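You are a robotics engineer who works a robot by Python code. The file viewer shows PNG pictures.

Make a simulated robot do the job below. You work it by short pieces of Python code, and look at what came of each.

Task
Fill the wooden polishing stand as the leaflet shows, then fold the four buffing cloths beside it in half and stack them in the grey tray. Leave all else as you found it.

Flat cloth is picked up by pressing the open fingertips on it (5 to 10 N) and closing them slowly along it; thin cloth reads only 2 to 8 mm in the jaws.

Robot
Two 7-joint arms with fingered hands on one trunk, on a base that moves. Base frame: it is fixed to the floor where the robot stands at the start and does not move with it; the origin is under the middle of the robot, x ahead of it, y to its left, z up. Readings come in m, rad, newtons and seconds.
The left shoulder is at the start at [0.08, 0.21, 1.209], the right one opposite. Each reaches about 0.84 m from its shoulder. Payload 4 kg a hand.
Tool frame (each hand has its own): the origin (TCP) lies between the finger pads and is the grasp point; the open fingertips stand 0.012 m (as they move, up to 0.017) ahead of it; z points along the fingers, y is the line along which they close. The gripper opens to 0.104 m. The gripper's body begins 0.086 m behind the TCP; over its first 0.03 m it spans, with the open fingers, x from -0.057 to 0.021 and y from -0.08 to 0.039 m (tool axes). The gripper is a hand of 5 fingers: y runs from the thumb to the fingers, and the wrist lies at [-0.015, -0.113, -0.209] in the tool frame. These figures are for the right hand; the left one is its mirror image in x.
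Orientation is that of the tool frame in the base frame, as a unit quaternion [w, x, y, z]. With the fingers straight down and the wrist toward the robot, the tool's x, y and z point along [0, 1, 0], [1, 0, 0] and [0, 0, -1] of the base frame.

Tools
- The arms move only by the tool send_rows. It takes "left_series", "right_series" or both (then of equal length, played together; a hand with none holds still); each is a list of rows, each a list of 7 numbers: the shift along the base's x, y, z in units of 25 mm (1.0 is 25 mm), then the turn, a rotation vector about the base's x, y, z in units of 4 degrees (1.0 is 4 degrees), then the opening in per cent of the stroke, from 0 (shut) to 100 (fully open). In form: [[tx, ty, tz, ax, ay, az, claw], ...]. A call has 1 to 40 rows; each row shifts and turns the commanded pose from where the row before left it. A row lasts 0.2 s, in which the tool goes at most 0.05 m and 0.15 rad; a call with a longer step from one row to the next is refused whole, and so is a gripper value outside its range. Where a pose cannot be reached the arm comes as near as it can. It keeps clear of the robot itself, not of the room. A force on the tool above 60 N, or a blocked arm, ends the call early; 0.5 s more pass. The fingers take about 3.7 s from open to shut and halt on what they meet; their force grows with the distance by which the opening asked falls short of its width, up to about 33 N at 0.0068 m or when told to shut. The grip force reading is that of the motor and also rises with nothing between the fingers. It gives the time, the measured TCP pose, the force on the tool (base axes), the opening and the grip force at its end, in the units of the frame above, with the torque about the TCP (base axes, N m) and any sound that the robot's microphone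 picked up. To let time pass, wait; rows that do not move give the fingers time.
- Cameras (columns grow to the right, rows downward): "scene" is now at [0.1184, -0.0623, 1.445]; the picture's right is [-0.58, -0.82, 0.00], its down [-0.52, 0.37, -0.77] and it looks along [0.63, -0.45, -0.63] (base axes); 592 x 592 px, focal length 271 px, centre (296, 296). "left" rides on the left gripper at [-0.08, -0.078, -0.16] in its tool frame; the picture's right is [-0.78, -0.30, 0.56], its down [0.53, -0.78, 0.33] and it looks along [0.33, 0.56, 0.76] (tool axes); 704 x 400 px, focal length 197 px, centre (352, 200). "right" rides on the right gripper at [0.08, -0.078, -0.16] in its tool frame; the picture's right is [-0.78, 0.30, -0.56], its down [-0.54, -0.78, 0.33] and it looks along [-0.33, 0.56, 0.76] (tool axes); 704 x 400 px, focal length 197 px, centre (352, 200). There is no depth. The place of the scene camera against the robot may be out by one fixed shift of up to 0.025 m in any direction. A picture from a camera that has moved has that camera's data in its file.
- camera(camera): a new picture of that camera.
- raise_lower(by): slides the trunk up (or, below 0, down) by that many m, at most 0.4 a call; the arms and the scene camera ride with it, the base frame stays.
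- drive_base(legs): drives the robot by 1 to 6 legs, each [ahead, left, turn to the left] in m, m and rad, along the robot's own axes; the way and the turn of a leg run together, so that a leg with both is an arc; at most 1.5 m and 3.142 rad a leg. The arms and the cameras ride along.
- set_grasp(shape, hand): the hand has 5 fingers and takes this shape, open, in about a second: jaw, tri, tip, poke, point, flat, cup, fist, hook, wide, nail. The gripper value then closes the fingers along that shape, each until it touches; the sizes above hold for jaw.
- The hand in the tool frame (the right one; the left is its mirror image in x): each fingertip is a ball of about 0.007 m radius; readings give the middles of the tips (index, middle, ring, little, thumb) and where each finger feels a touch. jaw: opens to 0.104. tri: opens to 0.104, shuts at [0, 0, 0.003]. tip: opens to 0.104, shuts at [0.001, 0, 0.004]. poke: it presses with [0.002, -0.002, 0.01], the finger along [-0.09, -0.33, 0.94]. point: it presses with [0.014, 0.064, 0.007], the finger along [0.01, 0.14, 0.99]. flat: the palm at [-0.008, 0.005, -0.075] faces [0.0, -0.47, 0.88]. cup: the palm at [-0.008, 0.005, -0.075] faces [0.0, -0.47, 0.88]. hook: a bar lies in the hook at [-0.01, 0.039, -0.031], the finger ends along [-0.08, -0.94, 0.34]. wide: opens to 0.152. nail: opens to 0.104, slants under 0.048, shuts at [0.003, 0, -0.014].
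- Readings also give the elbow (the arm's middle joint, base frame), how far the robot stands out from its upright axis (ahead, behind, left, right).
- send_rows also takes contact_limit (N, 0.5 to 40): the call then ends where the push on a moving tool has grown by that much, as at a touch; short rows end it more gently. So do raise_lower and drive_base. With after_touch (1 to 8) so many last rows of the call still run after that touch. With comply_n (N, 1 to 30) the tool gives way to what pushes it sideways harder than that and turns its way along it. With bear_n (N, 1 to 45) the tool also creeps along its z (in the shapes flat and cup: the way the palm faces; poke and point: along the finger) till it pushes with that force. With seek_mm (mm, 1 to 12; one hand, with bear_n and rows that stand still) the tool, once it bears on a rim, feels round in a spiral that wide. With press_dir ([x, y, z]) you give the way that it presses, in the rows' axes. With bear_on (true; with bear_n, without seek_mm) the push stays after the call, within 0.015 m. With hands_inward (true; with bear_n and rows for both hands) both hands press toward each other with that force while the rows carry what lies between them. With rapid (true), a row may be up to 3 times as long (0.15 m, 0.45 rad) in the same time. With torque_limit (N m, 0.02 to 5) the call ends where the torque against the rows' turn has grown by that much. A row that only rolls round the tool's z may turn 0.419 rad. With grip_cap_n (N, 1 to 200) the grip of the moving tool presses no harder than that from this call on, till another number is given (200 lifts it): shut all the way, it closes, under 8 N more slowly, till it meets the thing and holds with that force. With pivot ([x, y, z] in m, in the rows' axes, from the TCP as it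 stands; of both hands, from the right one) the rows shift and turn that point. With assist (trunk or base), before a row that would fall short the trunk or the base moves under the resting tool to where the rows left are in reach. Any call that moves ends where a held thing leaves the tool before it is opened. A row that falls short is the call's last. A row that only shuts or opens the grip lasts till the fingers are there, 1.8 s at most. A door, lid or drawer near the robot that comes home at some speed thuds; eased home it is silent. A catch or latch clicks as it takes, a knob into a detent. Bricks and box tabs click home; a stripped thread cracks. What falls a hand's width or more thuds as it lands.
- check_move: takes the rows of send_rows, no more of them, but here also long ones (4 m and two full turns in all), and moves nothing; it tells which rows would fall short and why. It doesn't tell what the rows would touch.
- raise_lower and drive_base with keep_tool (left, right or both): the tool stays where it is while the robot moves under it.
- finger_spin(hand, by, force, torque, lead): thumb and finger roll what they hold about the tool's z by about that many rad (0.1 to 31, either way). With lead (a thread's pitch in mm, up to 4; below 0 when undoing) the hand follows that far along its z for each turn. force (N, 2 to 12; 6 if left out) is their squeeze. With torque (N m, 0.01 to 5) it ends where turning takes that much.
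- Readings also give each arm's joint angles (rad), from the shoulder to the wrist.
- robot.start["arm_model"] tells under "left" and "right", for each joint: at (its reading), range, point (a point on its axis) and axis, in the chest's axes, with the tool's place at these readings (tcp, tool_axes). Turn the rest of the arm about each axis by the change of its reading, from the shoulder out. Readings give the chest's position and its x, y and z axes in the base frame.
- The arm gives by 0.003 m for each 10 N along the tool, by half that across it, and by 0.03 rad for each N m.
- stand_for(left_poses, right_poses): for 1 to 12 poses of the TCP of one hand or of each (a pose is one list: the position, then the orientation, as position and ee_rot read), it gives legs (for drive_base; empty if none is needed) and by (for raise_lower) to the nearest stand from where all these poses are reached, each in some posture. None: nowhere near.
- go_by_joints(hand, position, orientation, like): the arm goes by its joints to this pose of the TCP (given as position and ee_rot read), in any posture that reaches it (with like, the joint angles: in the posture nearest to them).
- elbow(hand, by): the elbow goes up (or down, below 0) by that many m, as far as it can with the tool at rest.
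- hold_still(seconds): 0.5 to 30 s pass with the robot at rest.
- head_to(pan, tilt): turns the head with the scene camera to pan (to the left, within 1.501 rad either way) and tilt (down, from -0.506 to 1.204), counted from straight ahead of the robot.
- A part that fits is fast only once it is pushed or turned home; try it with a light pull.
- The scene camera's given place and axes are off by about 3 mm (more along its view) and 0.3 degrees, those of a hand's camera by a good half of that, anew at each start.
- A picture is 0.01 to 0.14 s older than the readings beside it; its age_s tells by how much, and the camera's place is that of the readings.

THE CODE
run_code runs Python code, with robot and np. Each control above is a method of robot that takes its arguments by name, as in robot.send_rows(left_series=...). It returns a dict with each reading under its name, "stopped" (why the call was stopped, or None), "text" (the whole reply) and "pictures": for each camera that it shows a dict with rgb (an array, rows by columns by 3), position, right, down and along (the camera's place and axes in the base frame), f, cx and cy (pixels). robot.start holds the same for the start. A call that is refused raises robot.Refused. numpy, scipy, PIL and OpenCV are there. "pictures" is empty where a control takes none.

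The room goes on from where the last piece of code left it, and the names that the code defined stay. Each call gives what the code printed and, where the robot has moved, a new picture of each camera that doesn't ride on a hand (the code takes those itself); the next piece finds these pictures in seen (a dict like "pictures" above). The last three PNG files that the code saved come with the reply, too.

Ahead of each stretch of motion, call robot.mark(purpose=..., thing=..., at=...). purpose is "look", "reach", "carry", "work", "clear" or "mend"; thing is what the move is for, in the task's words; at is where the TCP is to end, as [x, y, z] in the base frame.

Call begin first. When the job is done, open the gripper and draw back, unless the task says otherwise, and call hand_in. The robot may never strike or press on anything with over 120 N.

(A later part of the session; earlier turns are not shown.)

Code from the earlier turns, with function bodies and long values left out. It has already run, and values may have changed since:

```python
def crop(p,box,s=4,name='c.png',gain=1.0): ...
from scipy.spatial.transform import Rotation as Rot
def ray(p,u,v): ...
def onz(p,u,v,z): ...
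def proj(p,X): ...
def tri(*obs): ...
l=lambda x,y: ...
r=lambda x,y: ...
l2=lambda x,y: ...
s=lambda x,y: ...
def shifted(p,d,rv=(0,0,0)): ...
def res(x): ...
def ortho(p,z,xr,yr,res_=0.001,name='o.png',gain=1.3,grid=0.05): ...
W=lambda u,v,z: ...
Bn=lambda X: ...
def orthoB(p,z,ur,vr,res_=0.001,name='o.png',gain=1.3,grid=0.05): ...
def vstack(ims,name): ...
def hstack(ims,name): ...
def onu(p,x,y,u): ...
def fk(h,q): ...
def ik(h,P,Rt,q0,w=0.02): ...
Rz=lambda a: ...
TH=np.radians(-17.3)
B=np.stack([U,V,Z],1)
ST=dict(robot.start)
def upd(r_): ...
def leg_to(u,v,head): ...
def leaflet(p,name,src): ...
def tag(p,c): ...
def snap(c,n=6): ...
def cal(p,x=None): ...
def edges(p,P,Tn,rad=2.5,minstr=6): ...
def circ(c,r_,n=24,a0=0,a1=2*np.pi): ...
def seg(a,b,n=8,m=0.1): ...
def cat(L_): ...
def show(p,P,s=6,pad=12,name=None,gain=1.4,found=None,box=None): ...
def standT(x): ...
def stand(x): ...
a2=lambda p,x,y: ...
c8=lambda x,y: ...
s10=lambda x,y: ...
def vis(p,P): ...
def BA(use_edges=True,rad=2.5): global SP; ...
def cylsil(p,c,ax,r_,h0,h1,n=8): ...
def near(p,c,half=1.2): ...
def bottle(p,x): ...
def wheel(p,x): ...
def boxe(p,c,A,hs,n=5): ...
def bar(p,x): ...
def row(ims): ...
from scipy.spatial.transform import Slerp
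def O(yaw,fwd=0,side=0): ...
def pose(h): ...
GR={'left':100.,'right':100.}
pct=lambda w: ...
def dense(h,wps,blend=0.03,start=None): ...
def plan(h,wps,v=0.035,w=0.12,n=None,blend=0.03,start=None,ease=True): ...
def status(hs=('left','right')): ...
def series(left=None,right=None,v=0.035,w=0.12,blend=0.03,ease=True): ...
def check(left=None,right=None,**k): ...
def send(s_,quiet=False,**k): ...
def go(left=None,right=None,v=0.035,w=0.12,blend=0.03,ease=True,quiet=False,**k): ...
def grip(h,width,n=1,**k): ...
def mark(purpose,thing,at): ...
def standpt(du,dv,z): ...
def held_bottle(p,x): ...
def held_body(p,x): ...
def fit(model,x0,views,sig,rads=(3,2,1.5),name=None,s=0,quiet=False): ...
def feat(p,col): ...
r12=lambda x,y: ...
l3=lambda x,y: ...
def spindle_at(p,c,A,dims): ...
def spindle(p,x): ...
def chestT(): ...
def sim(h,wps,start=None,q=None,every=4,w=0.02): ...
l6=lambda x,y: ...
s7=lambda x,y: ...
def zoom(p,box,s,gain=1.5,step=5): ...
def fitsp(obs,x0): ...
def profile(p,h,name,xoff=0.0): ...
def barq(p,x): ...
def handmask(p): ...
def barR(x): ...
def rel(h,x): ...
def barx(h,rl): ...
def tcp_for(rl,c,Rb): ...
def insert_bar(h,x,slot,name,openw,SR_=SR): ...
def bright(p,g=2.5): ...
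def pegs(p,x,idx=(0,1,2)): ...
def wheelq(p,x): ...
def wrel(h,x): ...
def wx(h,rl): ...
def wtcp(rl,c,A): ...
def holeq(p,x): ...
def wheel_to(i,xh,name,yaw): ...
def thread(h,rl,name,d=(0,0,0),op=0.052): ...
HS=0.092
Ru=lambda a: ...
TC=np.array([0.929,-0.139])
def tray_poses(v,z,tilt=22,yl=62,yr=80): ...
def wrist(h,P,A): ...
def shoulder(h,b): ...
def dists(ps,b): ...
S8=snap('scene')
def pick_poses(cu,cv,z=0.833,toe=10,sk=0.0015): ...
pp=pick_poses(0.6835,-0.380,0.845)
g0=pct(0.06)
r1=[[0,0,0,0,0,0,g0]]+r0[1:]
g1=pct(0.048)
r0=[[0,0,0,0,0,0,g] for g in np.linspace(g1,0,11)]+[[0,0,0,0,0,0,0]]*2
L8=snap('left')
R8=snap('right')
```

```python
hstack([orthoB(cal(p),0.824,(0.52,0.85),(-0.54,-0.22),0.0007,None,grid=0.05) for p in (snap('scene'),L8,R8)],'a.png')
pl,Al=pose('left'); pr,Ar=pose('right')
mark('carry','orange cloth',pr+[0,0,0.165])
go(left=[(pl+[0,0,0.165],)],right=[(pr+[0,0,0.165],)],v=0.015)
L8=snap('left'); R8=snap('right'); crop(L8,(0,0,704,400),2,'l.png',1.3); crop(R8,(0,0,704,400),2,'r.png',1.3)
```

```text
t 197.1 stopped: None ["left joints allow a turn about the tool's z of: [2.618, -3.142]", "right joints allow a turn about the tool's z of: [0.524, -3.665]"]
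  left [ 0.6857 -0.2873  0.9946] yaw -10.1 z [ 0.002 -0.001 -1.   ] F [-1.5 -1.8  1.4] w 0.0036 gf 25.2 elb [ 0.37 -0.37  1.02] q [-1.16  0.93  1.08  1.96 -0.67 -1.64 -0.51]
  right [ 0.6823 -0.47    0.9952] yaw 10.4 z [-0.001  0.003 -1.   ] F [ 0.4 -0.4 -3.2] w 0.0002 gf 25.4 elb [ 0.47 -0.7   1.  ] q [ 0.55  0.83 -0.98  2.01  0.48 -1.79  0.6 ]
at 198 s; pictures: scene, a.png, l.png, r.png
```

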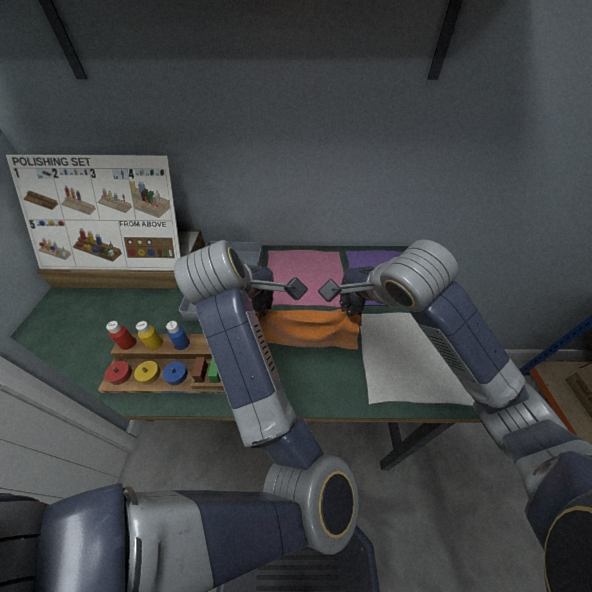

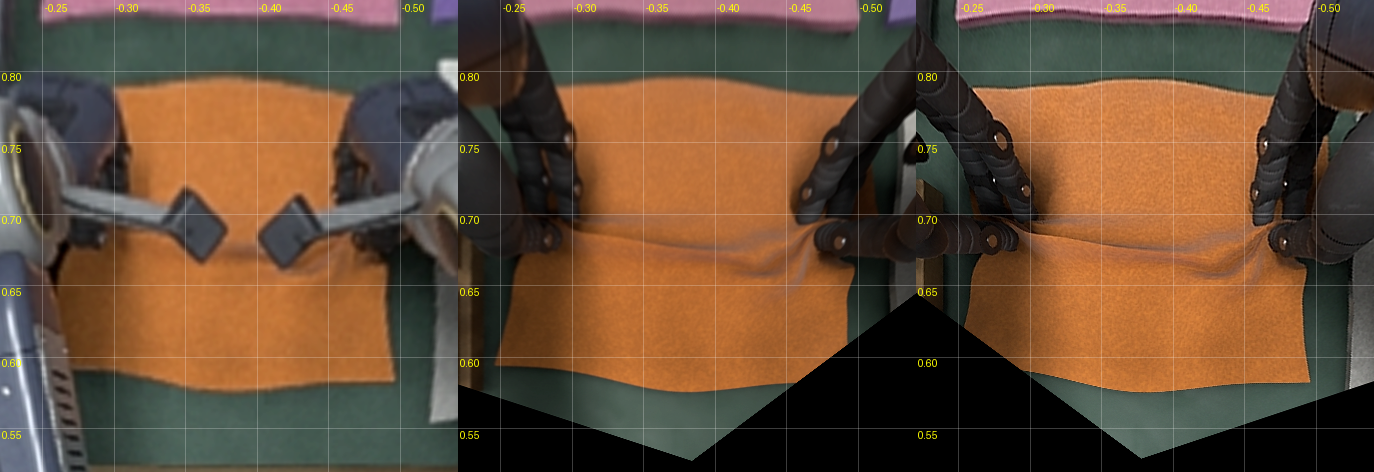

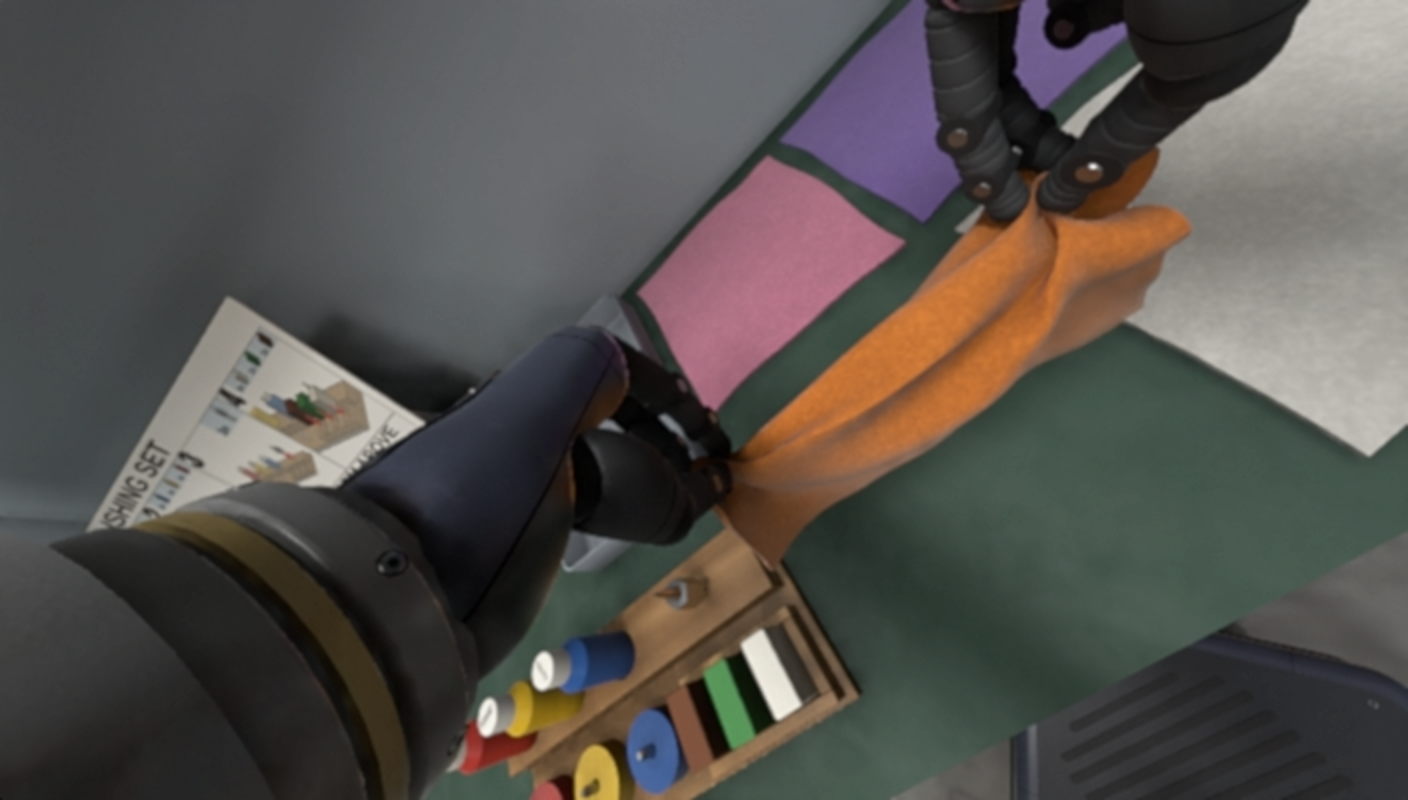

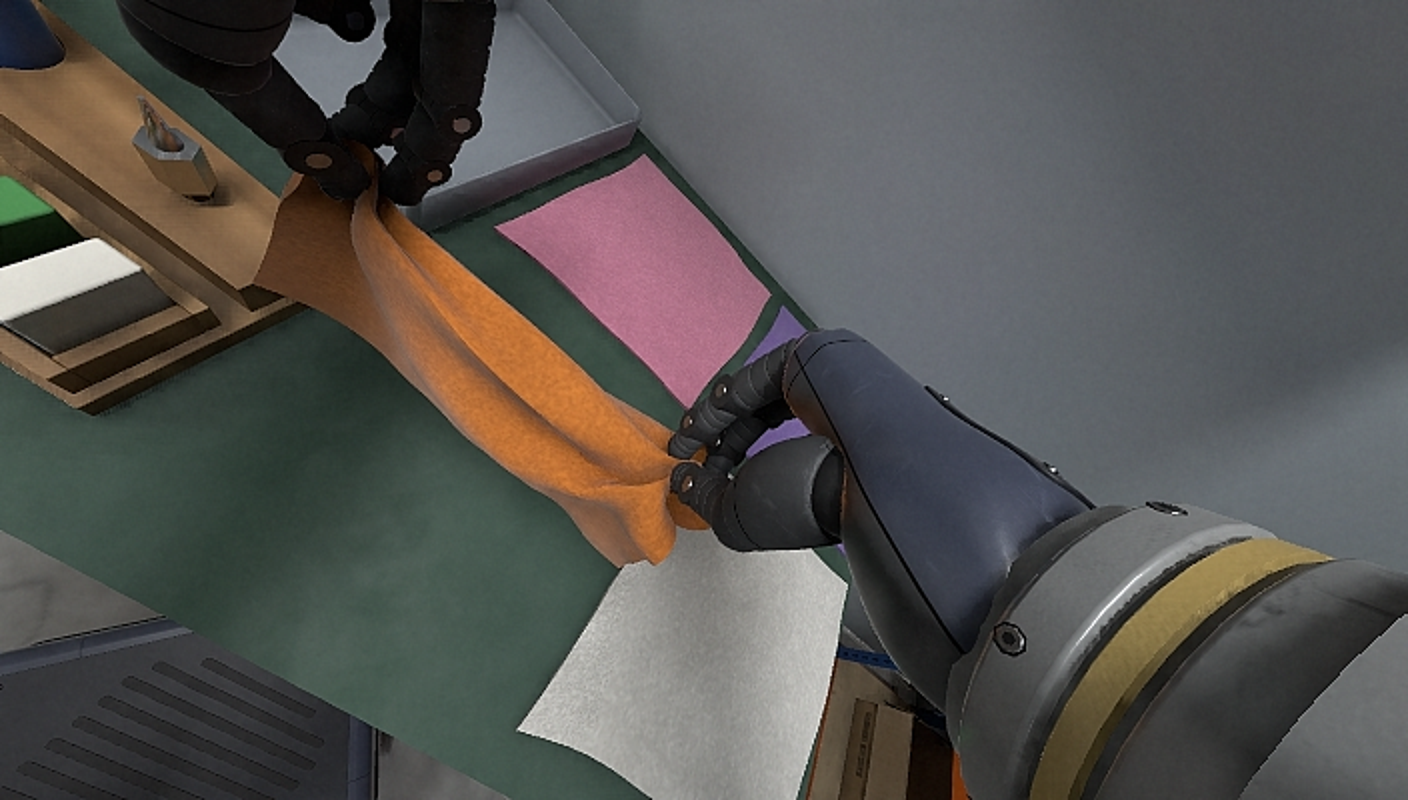

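```python
S11=snap('scene',10); crop(S11,(235,275,385,365),9,'a.png',1.4)
for nm,o in (('BL',[a2(R8,254,284),a2(L8,775,565)]),('BR',[a2(R8,622,568),a2(L8,1125,322),(S11,358.5,348.5)])):
    X,e=tri(*[(cal(p),u,v) for p,u,v in o]); print(nm,Bn(X),e)
def simbase(b,sets_):
    c=np.array([b[0],b[1],1.2085+b[3]]); C=Rz(b[2])
    for h in('left','right'):
        q=np.array(ST[h+'_joint angles'])
        for ps in sets_:
            P,A=ps[h]
            for k in range(3): q,ep,er=ik(h,C.T@(P-c),C.T@A,q)
            pts=fk(h,q)[2]@C.T+c; print(h,P.round(3),'q',q.round(2),'err %.3f %.2f'%(ep,er),'elb',pts[3].round(2),'wr',pts[5].round(2))
simbase((0.37,-0.32,24,0),[tray_poses(-0.2,0.99,10,45,60),tray_poses(-0.075,0.99),tray_poses(-0.085,0.93),tray_poses(-0.18,0.85),pick_poses(0.963,-0.38)])
```

```text
BL [ 0.6542 -0.2596  0.9067] [[1.7, -1.1], [0.9, 1.2]]
BR [ 0.6557 -0.4992  0.8853] [[-1.4, -2.2], [3.9, -5.7], [-1.0, 1.6]]
left [ 0.837 -0.197  0.99 ] q [-1.32  0.96  0.7   1.35 -1.29 -1.59  0.66] err 0.000 0.00 elb [ 0.49 -0.29  1.02] wr [ 0.75 -0.3   1.18]
left [ 0.837 -0.072  0.99 ] q [-1.16  0.87  0.69  1.35 -1.47 -1.54  0.79] err 0.000 0.00 elb [ 0.51 -0.25  1.  ] wr [ 0.77 -0.24  1.15]
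left [ 0.837 -0.082  0.93 ] q [-1.19  0.77  0.71  1.28 -1.44 -1.5   0.95] err 0.000 0.00 elb [ 0.49 -0.24  0.98] wr [ 0.77 -0.25  1.09]
left [ 0.837 -0.177  0.85 ] q [-1.26  0.8   0.69  0.9  -1.47 -1.55  1.34] err 0.000 0.00 elb [ 0.48 -0.26  0.99] wr [ 0.77 -0.34  1.01]
left [ 0.964 -0.288  0.833] q [-0.97  0.99  0.74  0.7  -0.54 -0.9  -0.09] err 0.000 0.00 elb [ 0.56 -0.23  1.03] wr [ 0.86 -0.25  1.04]
right [ 1.021 -0.203  0.99 ] q [ 0.49  1.01 -0.68  1.2   1.   -1.29 -0.36] err 0.000 0.00 elb [ 0.77 -0.51  1.04] wr [ 0.98 -0.34  1.18]
right [ 1.021 -0.078  0.99 ] q [ 0.2   1.1  -0.53  0.78  1.28 -1.12 -0.88] err 0.000 0.00 elb [ 0.78 -0.43  1.06] wr [ 1.02 -0.26  1.14]
right [ 1.021 -0.088  0.93 ] q [ 0.2   1.01 -0.52  0.72  1.31 -1.06 -1.02] err 0.000 0.00 elb [ 0.77 -0.44  1.04] wr [ 1.02 -0.27  1.08]
right [ 1.021 -0.183  0.85 ] q [ 0.38  0.84 -0.49  0.75  1.35 -1.14 -1.27] err 0.000 0.00 elb [ 0.74 -0.48  1.  ] wr [ 1.02 -0.37  1.  ]
right [ 0.962 -0.472  0.833] q [ 0.67  0.26 -0.2   1.69  0.19 -1.31 -0.2 ] err 0.000 0.00 elb [ 0.58 -0.5   0.91] wr [ 0.85 -0.51  1.04]
at 198 s; pictures: a.png
```

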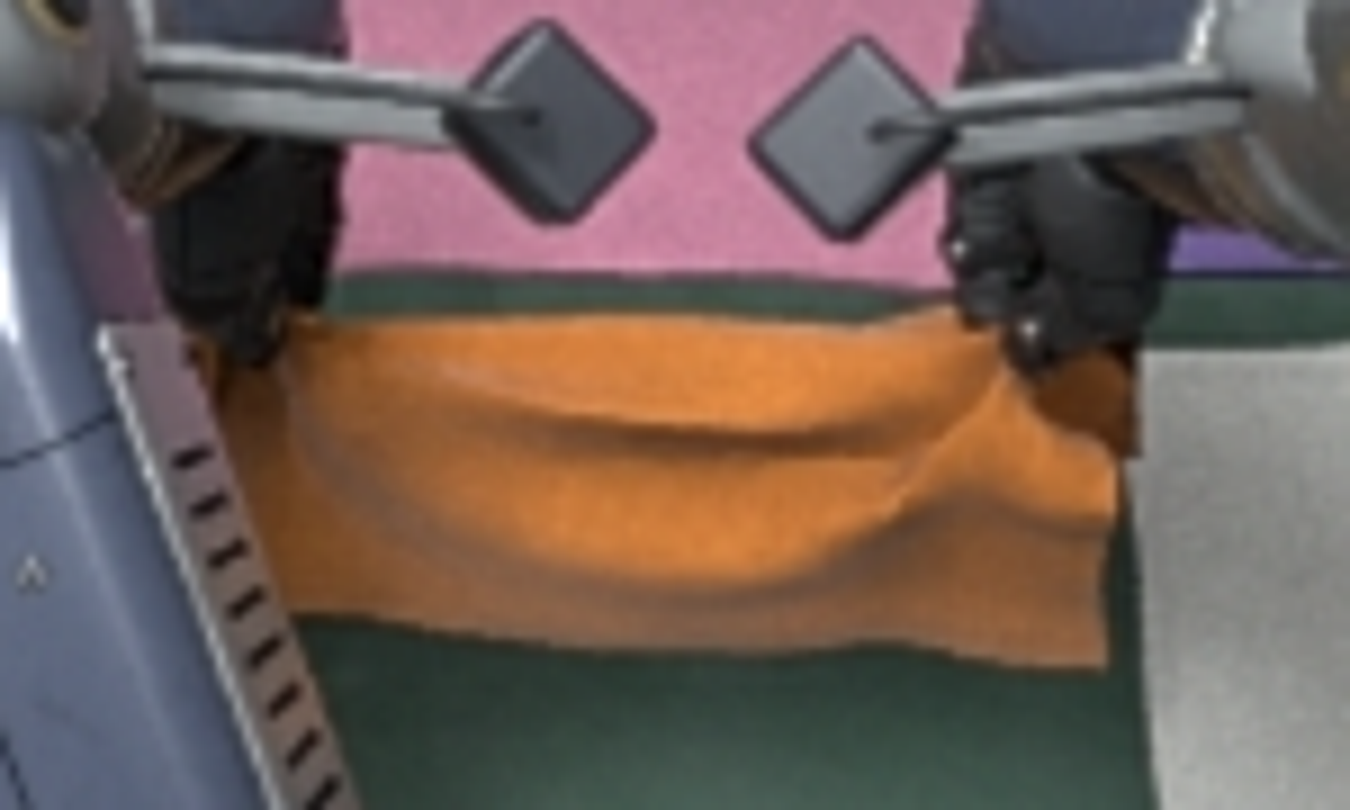

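```python
def tray_poses(v,z,tilt=4,yl=62,yr=76,hs=HS,u=TC[0]):
    return {'left':(np.array([u-hs,v+0.003,z]),Ru(tilt)@O(yl)),'right':(np.array([u+hs,v-0.003,z]),Ru(tilt)@O(yr))}
for b in ((0.40,-0.26,10,0),(0.39,-0.29,16,0)):
    print(b); simbase(b,[tray_poses(-0.30,0.99),tray_poses(-0.23,0.90),tray_poses(-0.10,0.85),pick_poses(0.963,-0.38)])
```

```text
(0.4, -0.26, 10, 0)
left [ 0.837 -0.297  0.99 ] q [-1.33  1.09  0.66  1.08 -1.4  -1.93  1.29] err 0.000 0.00 elb [ 0.53 -0.28  1.06] wr [ 0.77 -0.4   1.19]
left [ 0.837 -0.227  0.9  ] q [-1.34  0.81  0.75  1.29 -1.28 -1.78  1.27] err 0.000 0.00 elb [ 0.51 -0.23  0.99] wr [ 0.77 -0.33  1.1 ]
left [ 0.837 -0.097  0.85 ] q [-1.27  0.53  0.88  1.55 -1.1  -1.62  1.1 ] err 0.000 0.00 elb [ 0.49 -0.17  0.94] wr [ 0.77 -0.2   1.05]
left [ 0.964 -0.288  0.833] q [-1.    0.78  0.69  1.06 -0.51 -1.06  0.06] err 0.000 0.00 elb [ 0.57 -0.19  0.98] wr [ 0.86 -0.25  1.04]
right [ 1.021 -0.303  0.99 ] q [ 0.42  1.08 -0.6   1.07  1.17 -1.57 -0.87] err 0.000 0.00 elb [ 0.76 -0.53  1.05] wr [ 1.01 -0.43  1.19]
right [ 1.021 -0.233  0.9  ] q [ 0.28  0.96 -0.66  0.95  1.1  -1.33 -0.91] err 0.000 0.00 elb [ 0.75 -0.49  1.02] wr [ 1.01 -0.36  1.1 ]
right [ 1.021 -0.103  0.85 ] q [-0.07  1.05 -0.65  0.57  1.11 -1.04 -0.91] err 0.000 0.00 elb [ 0.76 -0.4   1.05] wr [ 1.01 -0.23  1.05]
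right [ 0.962 -0.472  0.833] q [ 0.52  0.31 -0.23  1.63  0.24 -1.31 -0.27] err 0.000 0.00 elb [ 0.58 -0.48  0.92] wr [ 0.85 -0.51  1.04]
(0.39, -0.29, 16, 0)
left [ 0.837 -0.297  0.99 ] q [-1.34  1.1   0.65  1.06 -1.38 -1.88  1.25] err 0.000 0.00 elb [ 0.52 -0.3   1.06] wr [ 0.77 -0.4   1.19]
left [ 0.837 -0.227  0.9  ] q [-1.33  0.83  0.74  1.24 -1.26 -1.72  1.22] err 0.000 0.00 elb [ 0.5  -0.26  1.  ] wr [ 0.77 -0.33  1.1 ]
left [ 0.837 -0.097  0.85 ] q [-1.22  0.59  0.86  1.46 -1.1  -1.53  1.03] err 0.000 0.00 elb [ 0.49 -0.2   0.95] wr [ 0.77 -0.2   1.05]
left [ 0.964 -0.288  0.833] q [-0.99  0.84  0.69  0.96 -0.49 -1.01 -0.02] err 0.000 0.00 elb [ 0.56 -0.22  1.  ] wr [ 0.86 -0.25  1.04]
right [ 1.021 -0.303  0.99 ] q [ 0.51  1.05 -0.6   1.12  1.15 -1.56 -0.82] err 0.000 0.00 elb [ 0.77 -0.54  1.05] wr [ 1.01 -0.43  1.19]
right [ 1.021 -0.233  0.9  ] q [ 0.36  0.94 -0.66  0.99  1.08 -1.32 -0.86] err 0.000 0.00 elb [ 0.75 -0.5   1.02] wr [ 1.01 -0.36  1.1 ]
right [ 1.021 -0.103  0.85 ] q [ 0.    1.05 -0.65  0.58  1.09 -1.03 -0.87] err 0.000 0.00 elb [ 0.77 -0.41  1.05] wr [ 1.01 -0.23  1.05]
right [ 0.962 -0.472  0.833] q [ 0.57  0.27 -0.22  1.68  0.21 -1.31 -0.23] err 0.000 0.00 elb [ 0.58 -0.49  0.91] wr [ 0.85 -0.51  1.04]
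at 198 s; pictures: none, as the robot has not moved
```

```python
def duo_state(pl,Al,pr,Ar):
    d=pl-pr; return dict(c=(pl+pr)/2,a=np.arctan2(d[1],d[0]),hs=np.linalg.norm(d[:2])/2,dz=d[2]/2,Al=Al,Ar=Ar)
def duo(keys_,v=0.025,w=0.11,blend=0.03,g=None,ease=True):
    K=[duo_state(*pose('left'),*pose('right'))]+[duo_state(*k['left'],*k['right']) for k in keys_]
    ang=np.unwrap([k['a'] for k in K]); X=np.array([[*k['c'],a*0.12,k['hs'],k['dz']] for k,a in zip(K,ang)])
    RL=Rot.from_matrix([k['Al'] for k in K]); RR=Rot.from_matrix([k['Ar'] for k in K])
    ln=np.maximum(np.linalg.norm(np.diff(X,axis=0),axis=1),1e-4); cs=np.r_[0,np.cumsum(ln)]; s_=np.linspace(0,cs[-1],800)
    lin=lambda s_:np.stack([np.interp(s_,cs,X[:,k]) for k in range(6)],-1); Y=lin(s_)
    for i in range(1,len(K)-1):
        b=min(blend,ln[i-1]/2,ln[i]/2); m=np.abs(s_-cs[i])<b; t=((s_[m]-cs[i]+b)/(2*b))[:,None]; Y[m]=(1-t)**2*lin(cs[i]-b)+2*t*(1-t)*X[i]+t**2*lin(cs[i]+b)
    a=Y[:,3]/0.12; off=np.stack([np.cos(a)*Y[:,4],np.sin(a)*Y[:,4],Y[:,5]],-1); sc=np.clip(s_,0,cs[-1])
    D={'left':(Y[:,:3]+off,Slerp(cs,RL)(sc)),'right':(Y[:,:3]-off,Slerp(cs,RR)(sc))}
    c=np.max([np.maximum(np.linalg.norm(np.diff(P,axis=0),axis=1)/v,(R_[1:]*R_[:-1].inv()).magnitude()/w) for P,R_ in D.values()],0)+1e-9; cc=np.r_[0,np.cumsum(c)]
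    N=max(1,int(np.ceil(cc[-1]+(2 if ease else 0)))); t=np.arange(N)+0.5; sp=np.minimum(1,np.minimum(t+0.3,N-t+0.3)/2.6) if ease else np.ones(N)
    ii=np.clip(np.interp(np.r_[0,np.cumsum(sp)]/sp.sum()*cc[-1],cc,np.arange(800)),0,799); out={}
    for h,(P,R_) in D.items():
        Pn=np.stack([np.interp(ii,np.arange(800),P[:,k]) for k in range(3)],-1); Rn=Slerp(np.arange(800),R_)(ii)
        G=np.full(N,GR[h]) if g is None else np.linspace(GR[h],pct(g),N+1)[1:]
        out[h+'_series']=[[*map(float,B@(Pn[i+1]-Pn[i])/0.025),*map(float,B@(Rn[i+1]*Rn[i].inv()).as_rotvec()/np.radians(4)),float(G[i])] for i in range(N)]
    return out
def base_now(): x,y,h=ST['robot x, y, heading']; return (*Bn([x,y,0])[:2],np.degrees(h-TH))
def before_drive(ps,b):
    n=base_now(); Rm=Rz(n[2]-b[2]); return {h:(Rm@(P-[b[0],b[1],0])+[n[0],n[1],0],Rm@A) for h,(P,A) in ps.items()}
def go2(keys_,v=0.025,w=0.11,blend=0.03,g=None,ease=True,**k):
    s_=duo(keys_,v,w,blend,g,ease); r_=robot.check_move(**s_)
    if 'every row' not in r_['text']: print(r_['text']); raise RuntimeError('not in reach')
    return send(s_,**k)
def look(gain=1.3):
    global L8,R8,S8
    L8=snap('left',4); R8=snap('right',4); S8=snap('scene',4); crop(L8,(0,0,704,400),2,'l.png',gain); crop(R8,(0,0,704,400),2,'r.png',gain)
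TB=(0.39,-0.285,15)
k0=before_drive(tray_poses(-0.315,0.97),TB)
mark('carry','orange cloth',k0['right'][0]); go2([k0],v=0.022,w=0.1)
look()
```

```text
t 201.4 stopped: None ["left joints allow a turn about the tool's z of: [3.84, -0.698]", "right joints allow a turn about the tool's z of: [1.047, -0.698]"]
  left [ 0.6376 -0.5012  0.9696] yaw 47.3 z [ 0.018  0.072 -0.997] F [0.8 0.1 1.3] w 0.0034 gf 25.2 elb [ 0.31 -0.42  1.08] q [-1.44  1.15  0.88  1.02 -1.55 -1.76  1.31]
  right [ 0.8142 -0.5541  0.9694] yaw 61.1 z [ 0.021  0.072 -0.997] F [-1.1  1.5 -1.2] w 0.0003 gf 25.4 elb [ 0.5  -0.73  1.05] q [ 0.61  1.06 -0.78  1.13  1.28 -1.47 -0.83]
at 202 s; pictures: scene, l.png, r.png
```

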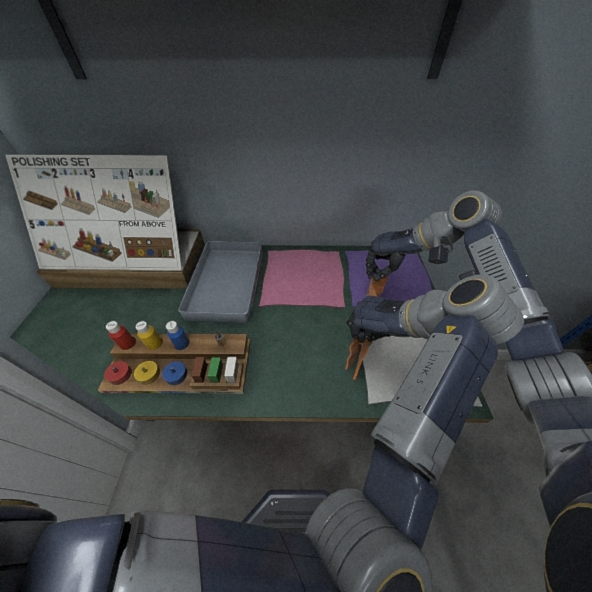

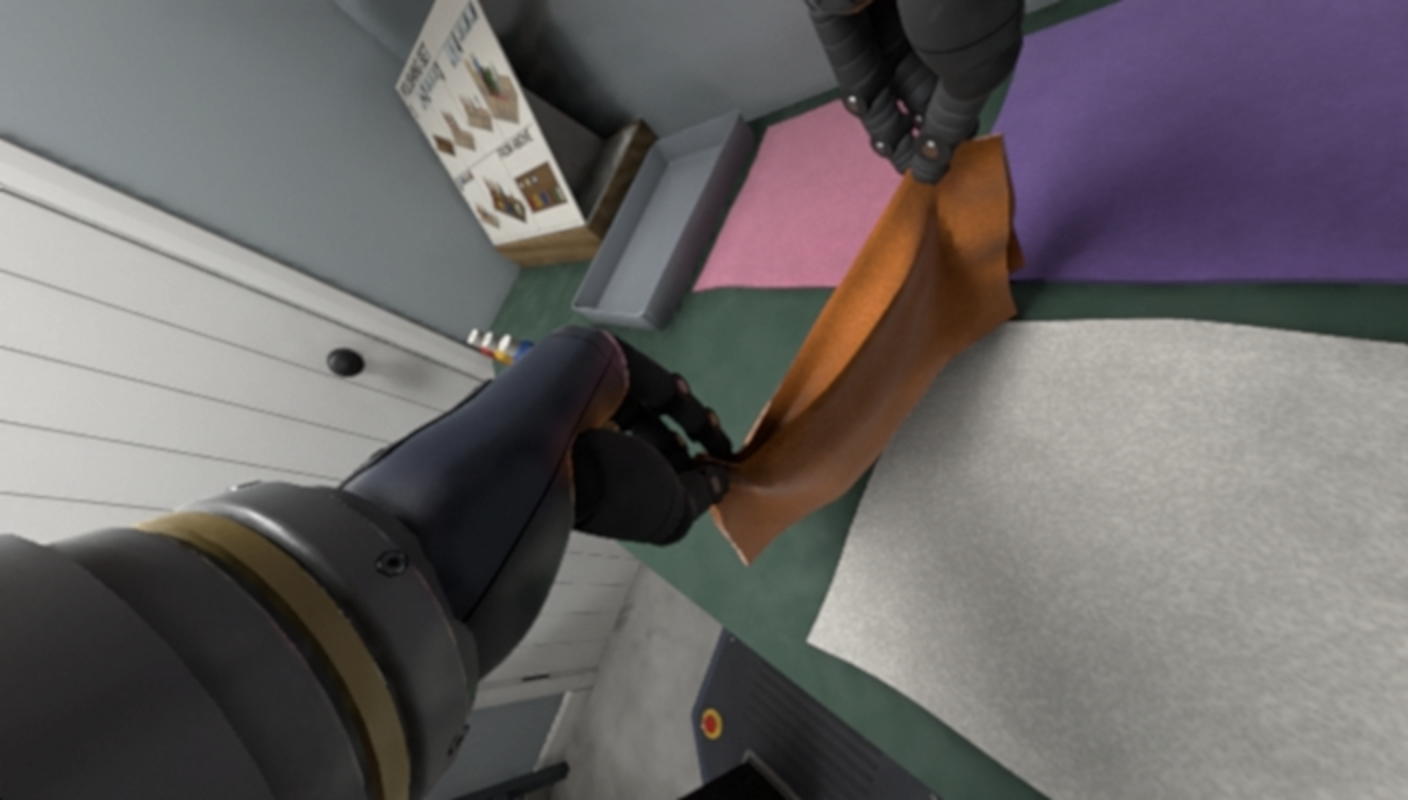

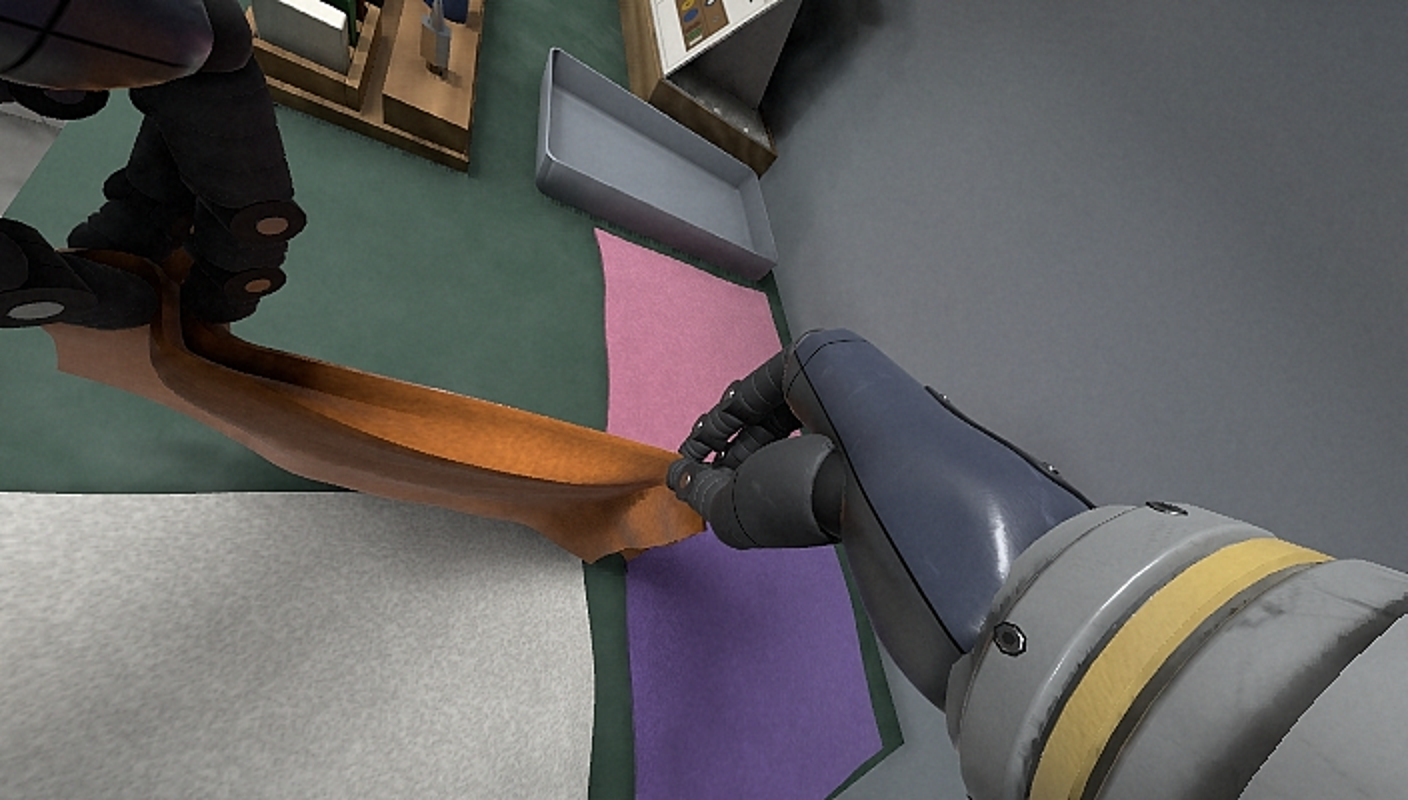

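```python
def drive_to(b):
    upd(robot.drive_base(legs=[leg_to(b[0],b[1],TH+np.radians(b[2]))])); status(); print('base',np.round(base_now(),3))
mark('carry','orange cloth',(1.021,-0.318,0.97)); drive_to(TB)
look(); crop(S8,(200,200,520,440),4,'a.png',1.4)
```

```text
t 204.6 stopped: None []
  left [ 0.8332 -0.3148  0.9699] yaw 61.6 z [ 0.001  0.07  -0.998] F [0.4 0.  0.6] w 0.0024 gf 25.1 elb [ 0.5  -0.32  1.08] q [-1.44  1.15  0.88  1.02 -1.55 -1.76  1.31]
  right [ 1.0176 -0.3218  0.9699] yaw 75.4 z [ 0.004  0.074 -0.997] F [-0.9  0.6 -2. ] w 0.0003 gf 25.2 elb [ 0.75 -0.57  1.05] q [ 0.61  1.06 -0.78  1.13  1.28 -1.47 -0.83]
base [ 0.382 -0.285 14.951]
at 205 s; pictures: scene, l.png, r.png, a.png
```

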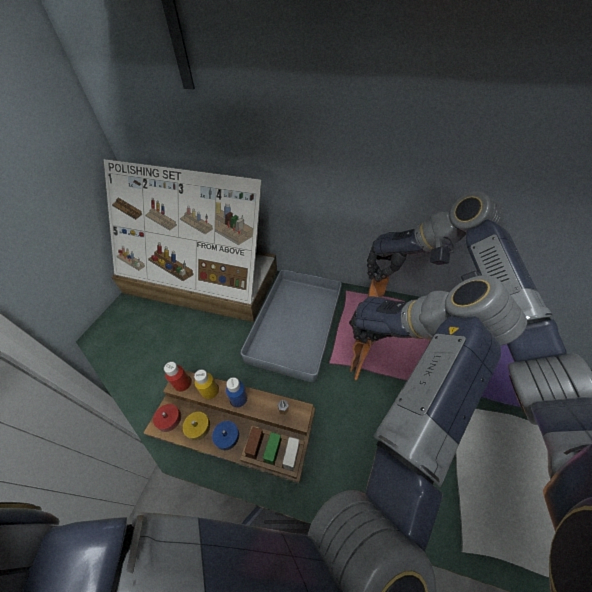

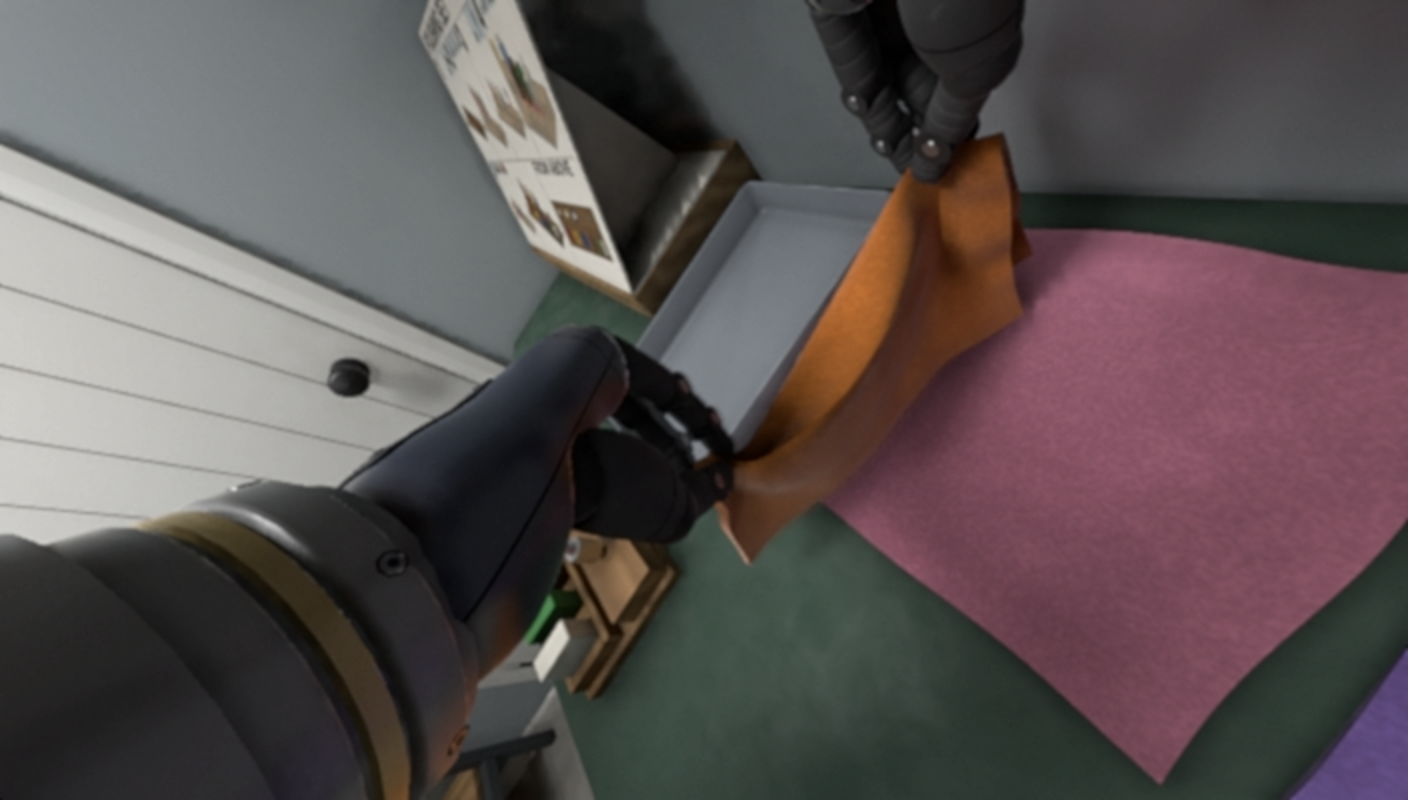

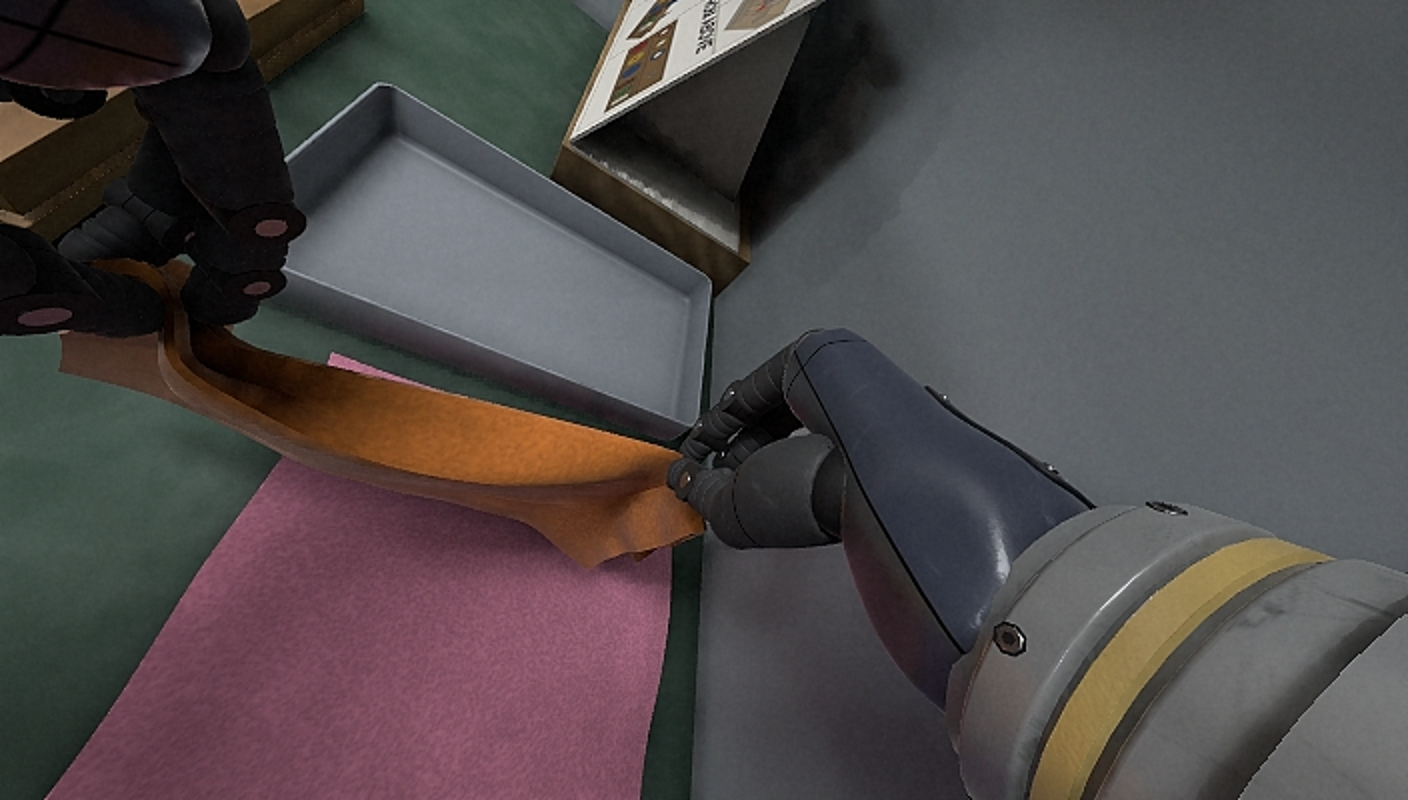

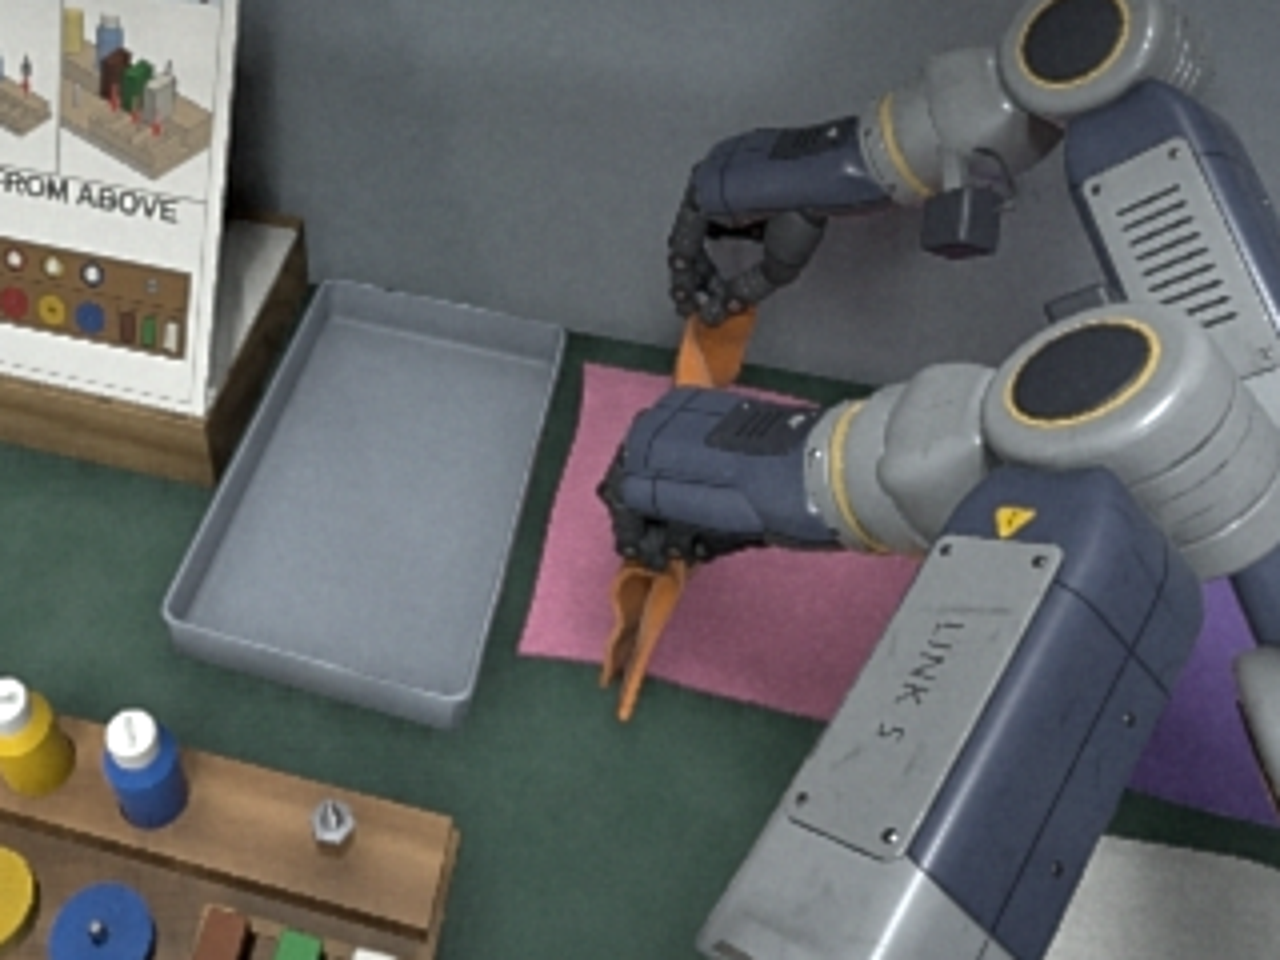

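```python
s4=lambda x,y:(S8,200+x/4,200+y/4)
for nm,o in (('NL',[s4(168,612),a2(R8,383,84)]),('FL',[s4(327,282),a2(R8,710,278),a2(L8,750,183)]),('FR',[s4(566,328),a2(R8,695,430)]),('c near',[a2(R8,61,372),a2(L8,750,563),s4(622,720)]),('c far',[a2(R8,590,570),a2(L8,1023,316)]),('c far2',[a2(R8,640,560),a2(L8,1031,256)])):
    X,e=tri(*[(cal(p),u,v) for p,u,v in o]); print(nm,Bn(X),e)
hstack([orthoB(cal(p),0.8635,(0.74,1.13),(-0.28,0.0),0.0005,None,grid=0.02) for p in (S8,R8)],'a.png')
```

```text
NL [ 0.7857 -0.0457  0.8657] [[-0.1, -0.1], [-0.2, 0.1]]
FL [ 1.0867 -0.0535  0.8638] [[-0.0, -0.5], [-0.4, 1.3], [-1.1, 0.1]]
FR [ 1.0794 -0.2397  0.8666] [[-0.0, -0.1], [-0.1, 0.1]]
c near [ 0.7836 -0.3122  0.8737] [[-2.1, 0.5], [0.4, 0.7], [-0.7, -0.6]]
c far [ 1.0276 -0.351   0.8179] [[-0.2, -0.3], [0.4, -0.1]]
c far2 [ 1.0508 -0.3445  0.8509] [[-0.1, -0.2], [0.3, -0.1]]
at 205 s; pictures: a.png
```

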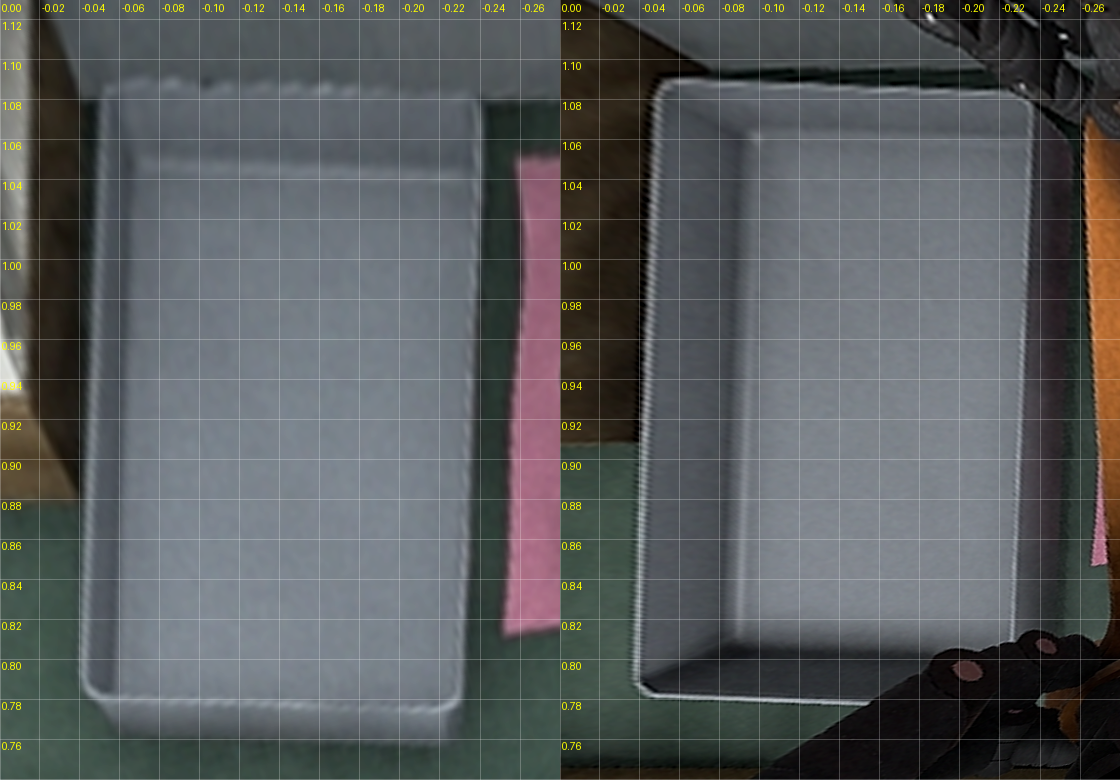

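```python
UC=0.943
mark('work','orange cloth',(UC+HS,-0.125,0.866))
go2([tray_poses(-0.25,0.965,u=UC),tray_poses(-0.19,0.905,u=UC),tray_poses(-0.125,0.866,u=UC)],v=0.013)
look(); crop(S8,(200,200,520,440),4,'a.png',1.4)
```

```text
t 209.9 stopped: None ["left joints allow a turn about the tool's z of: [2.793, -1.92]", "right joints allow a turn about the tool's z of: [1.222, -0.175]"]
  left [ 0.8513 -0.1219  0.866 ] yaw 62.1 z [-0.002  0.07  -0.998] F [ 0.6 -0.8  2. ] w 0.002 gf 25.2 elb [ 0.49 -0.25  0.99] q [-1.32  0.78  1.08  1.41 -1.31 -1.44  1.01]
  right [ 1.0354 -0.1276  0.8661] yaw 75.9 z [-0.     0.074 -0.997] F [ 0.3 -0.9 -0.6] w 0.0003 gf 25.4 elb [ 0.78 -0.43  1.06] q [ 0.07  1.11 -0.79  0.57  1.24 -1.04 -0.89]
at 210 s; pictures: scene, l.png, r.png, a.png
```

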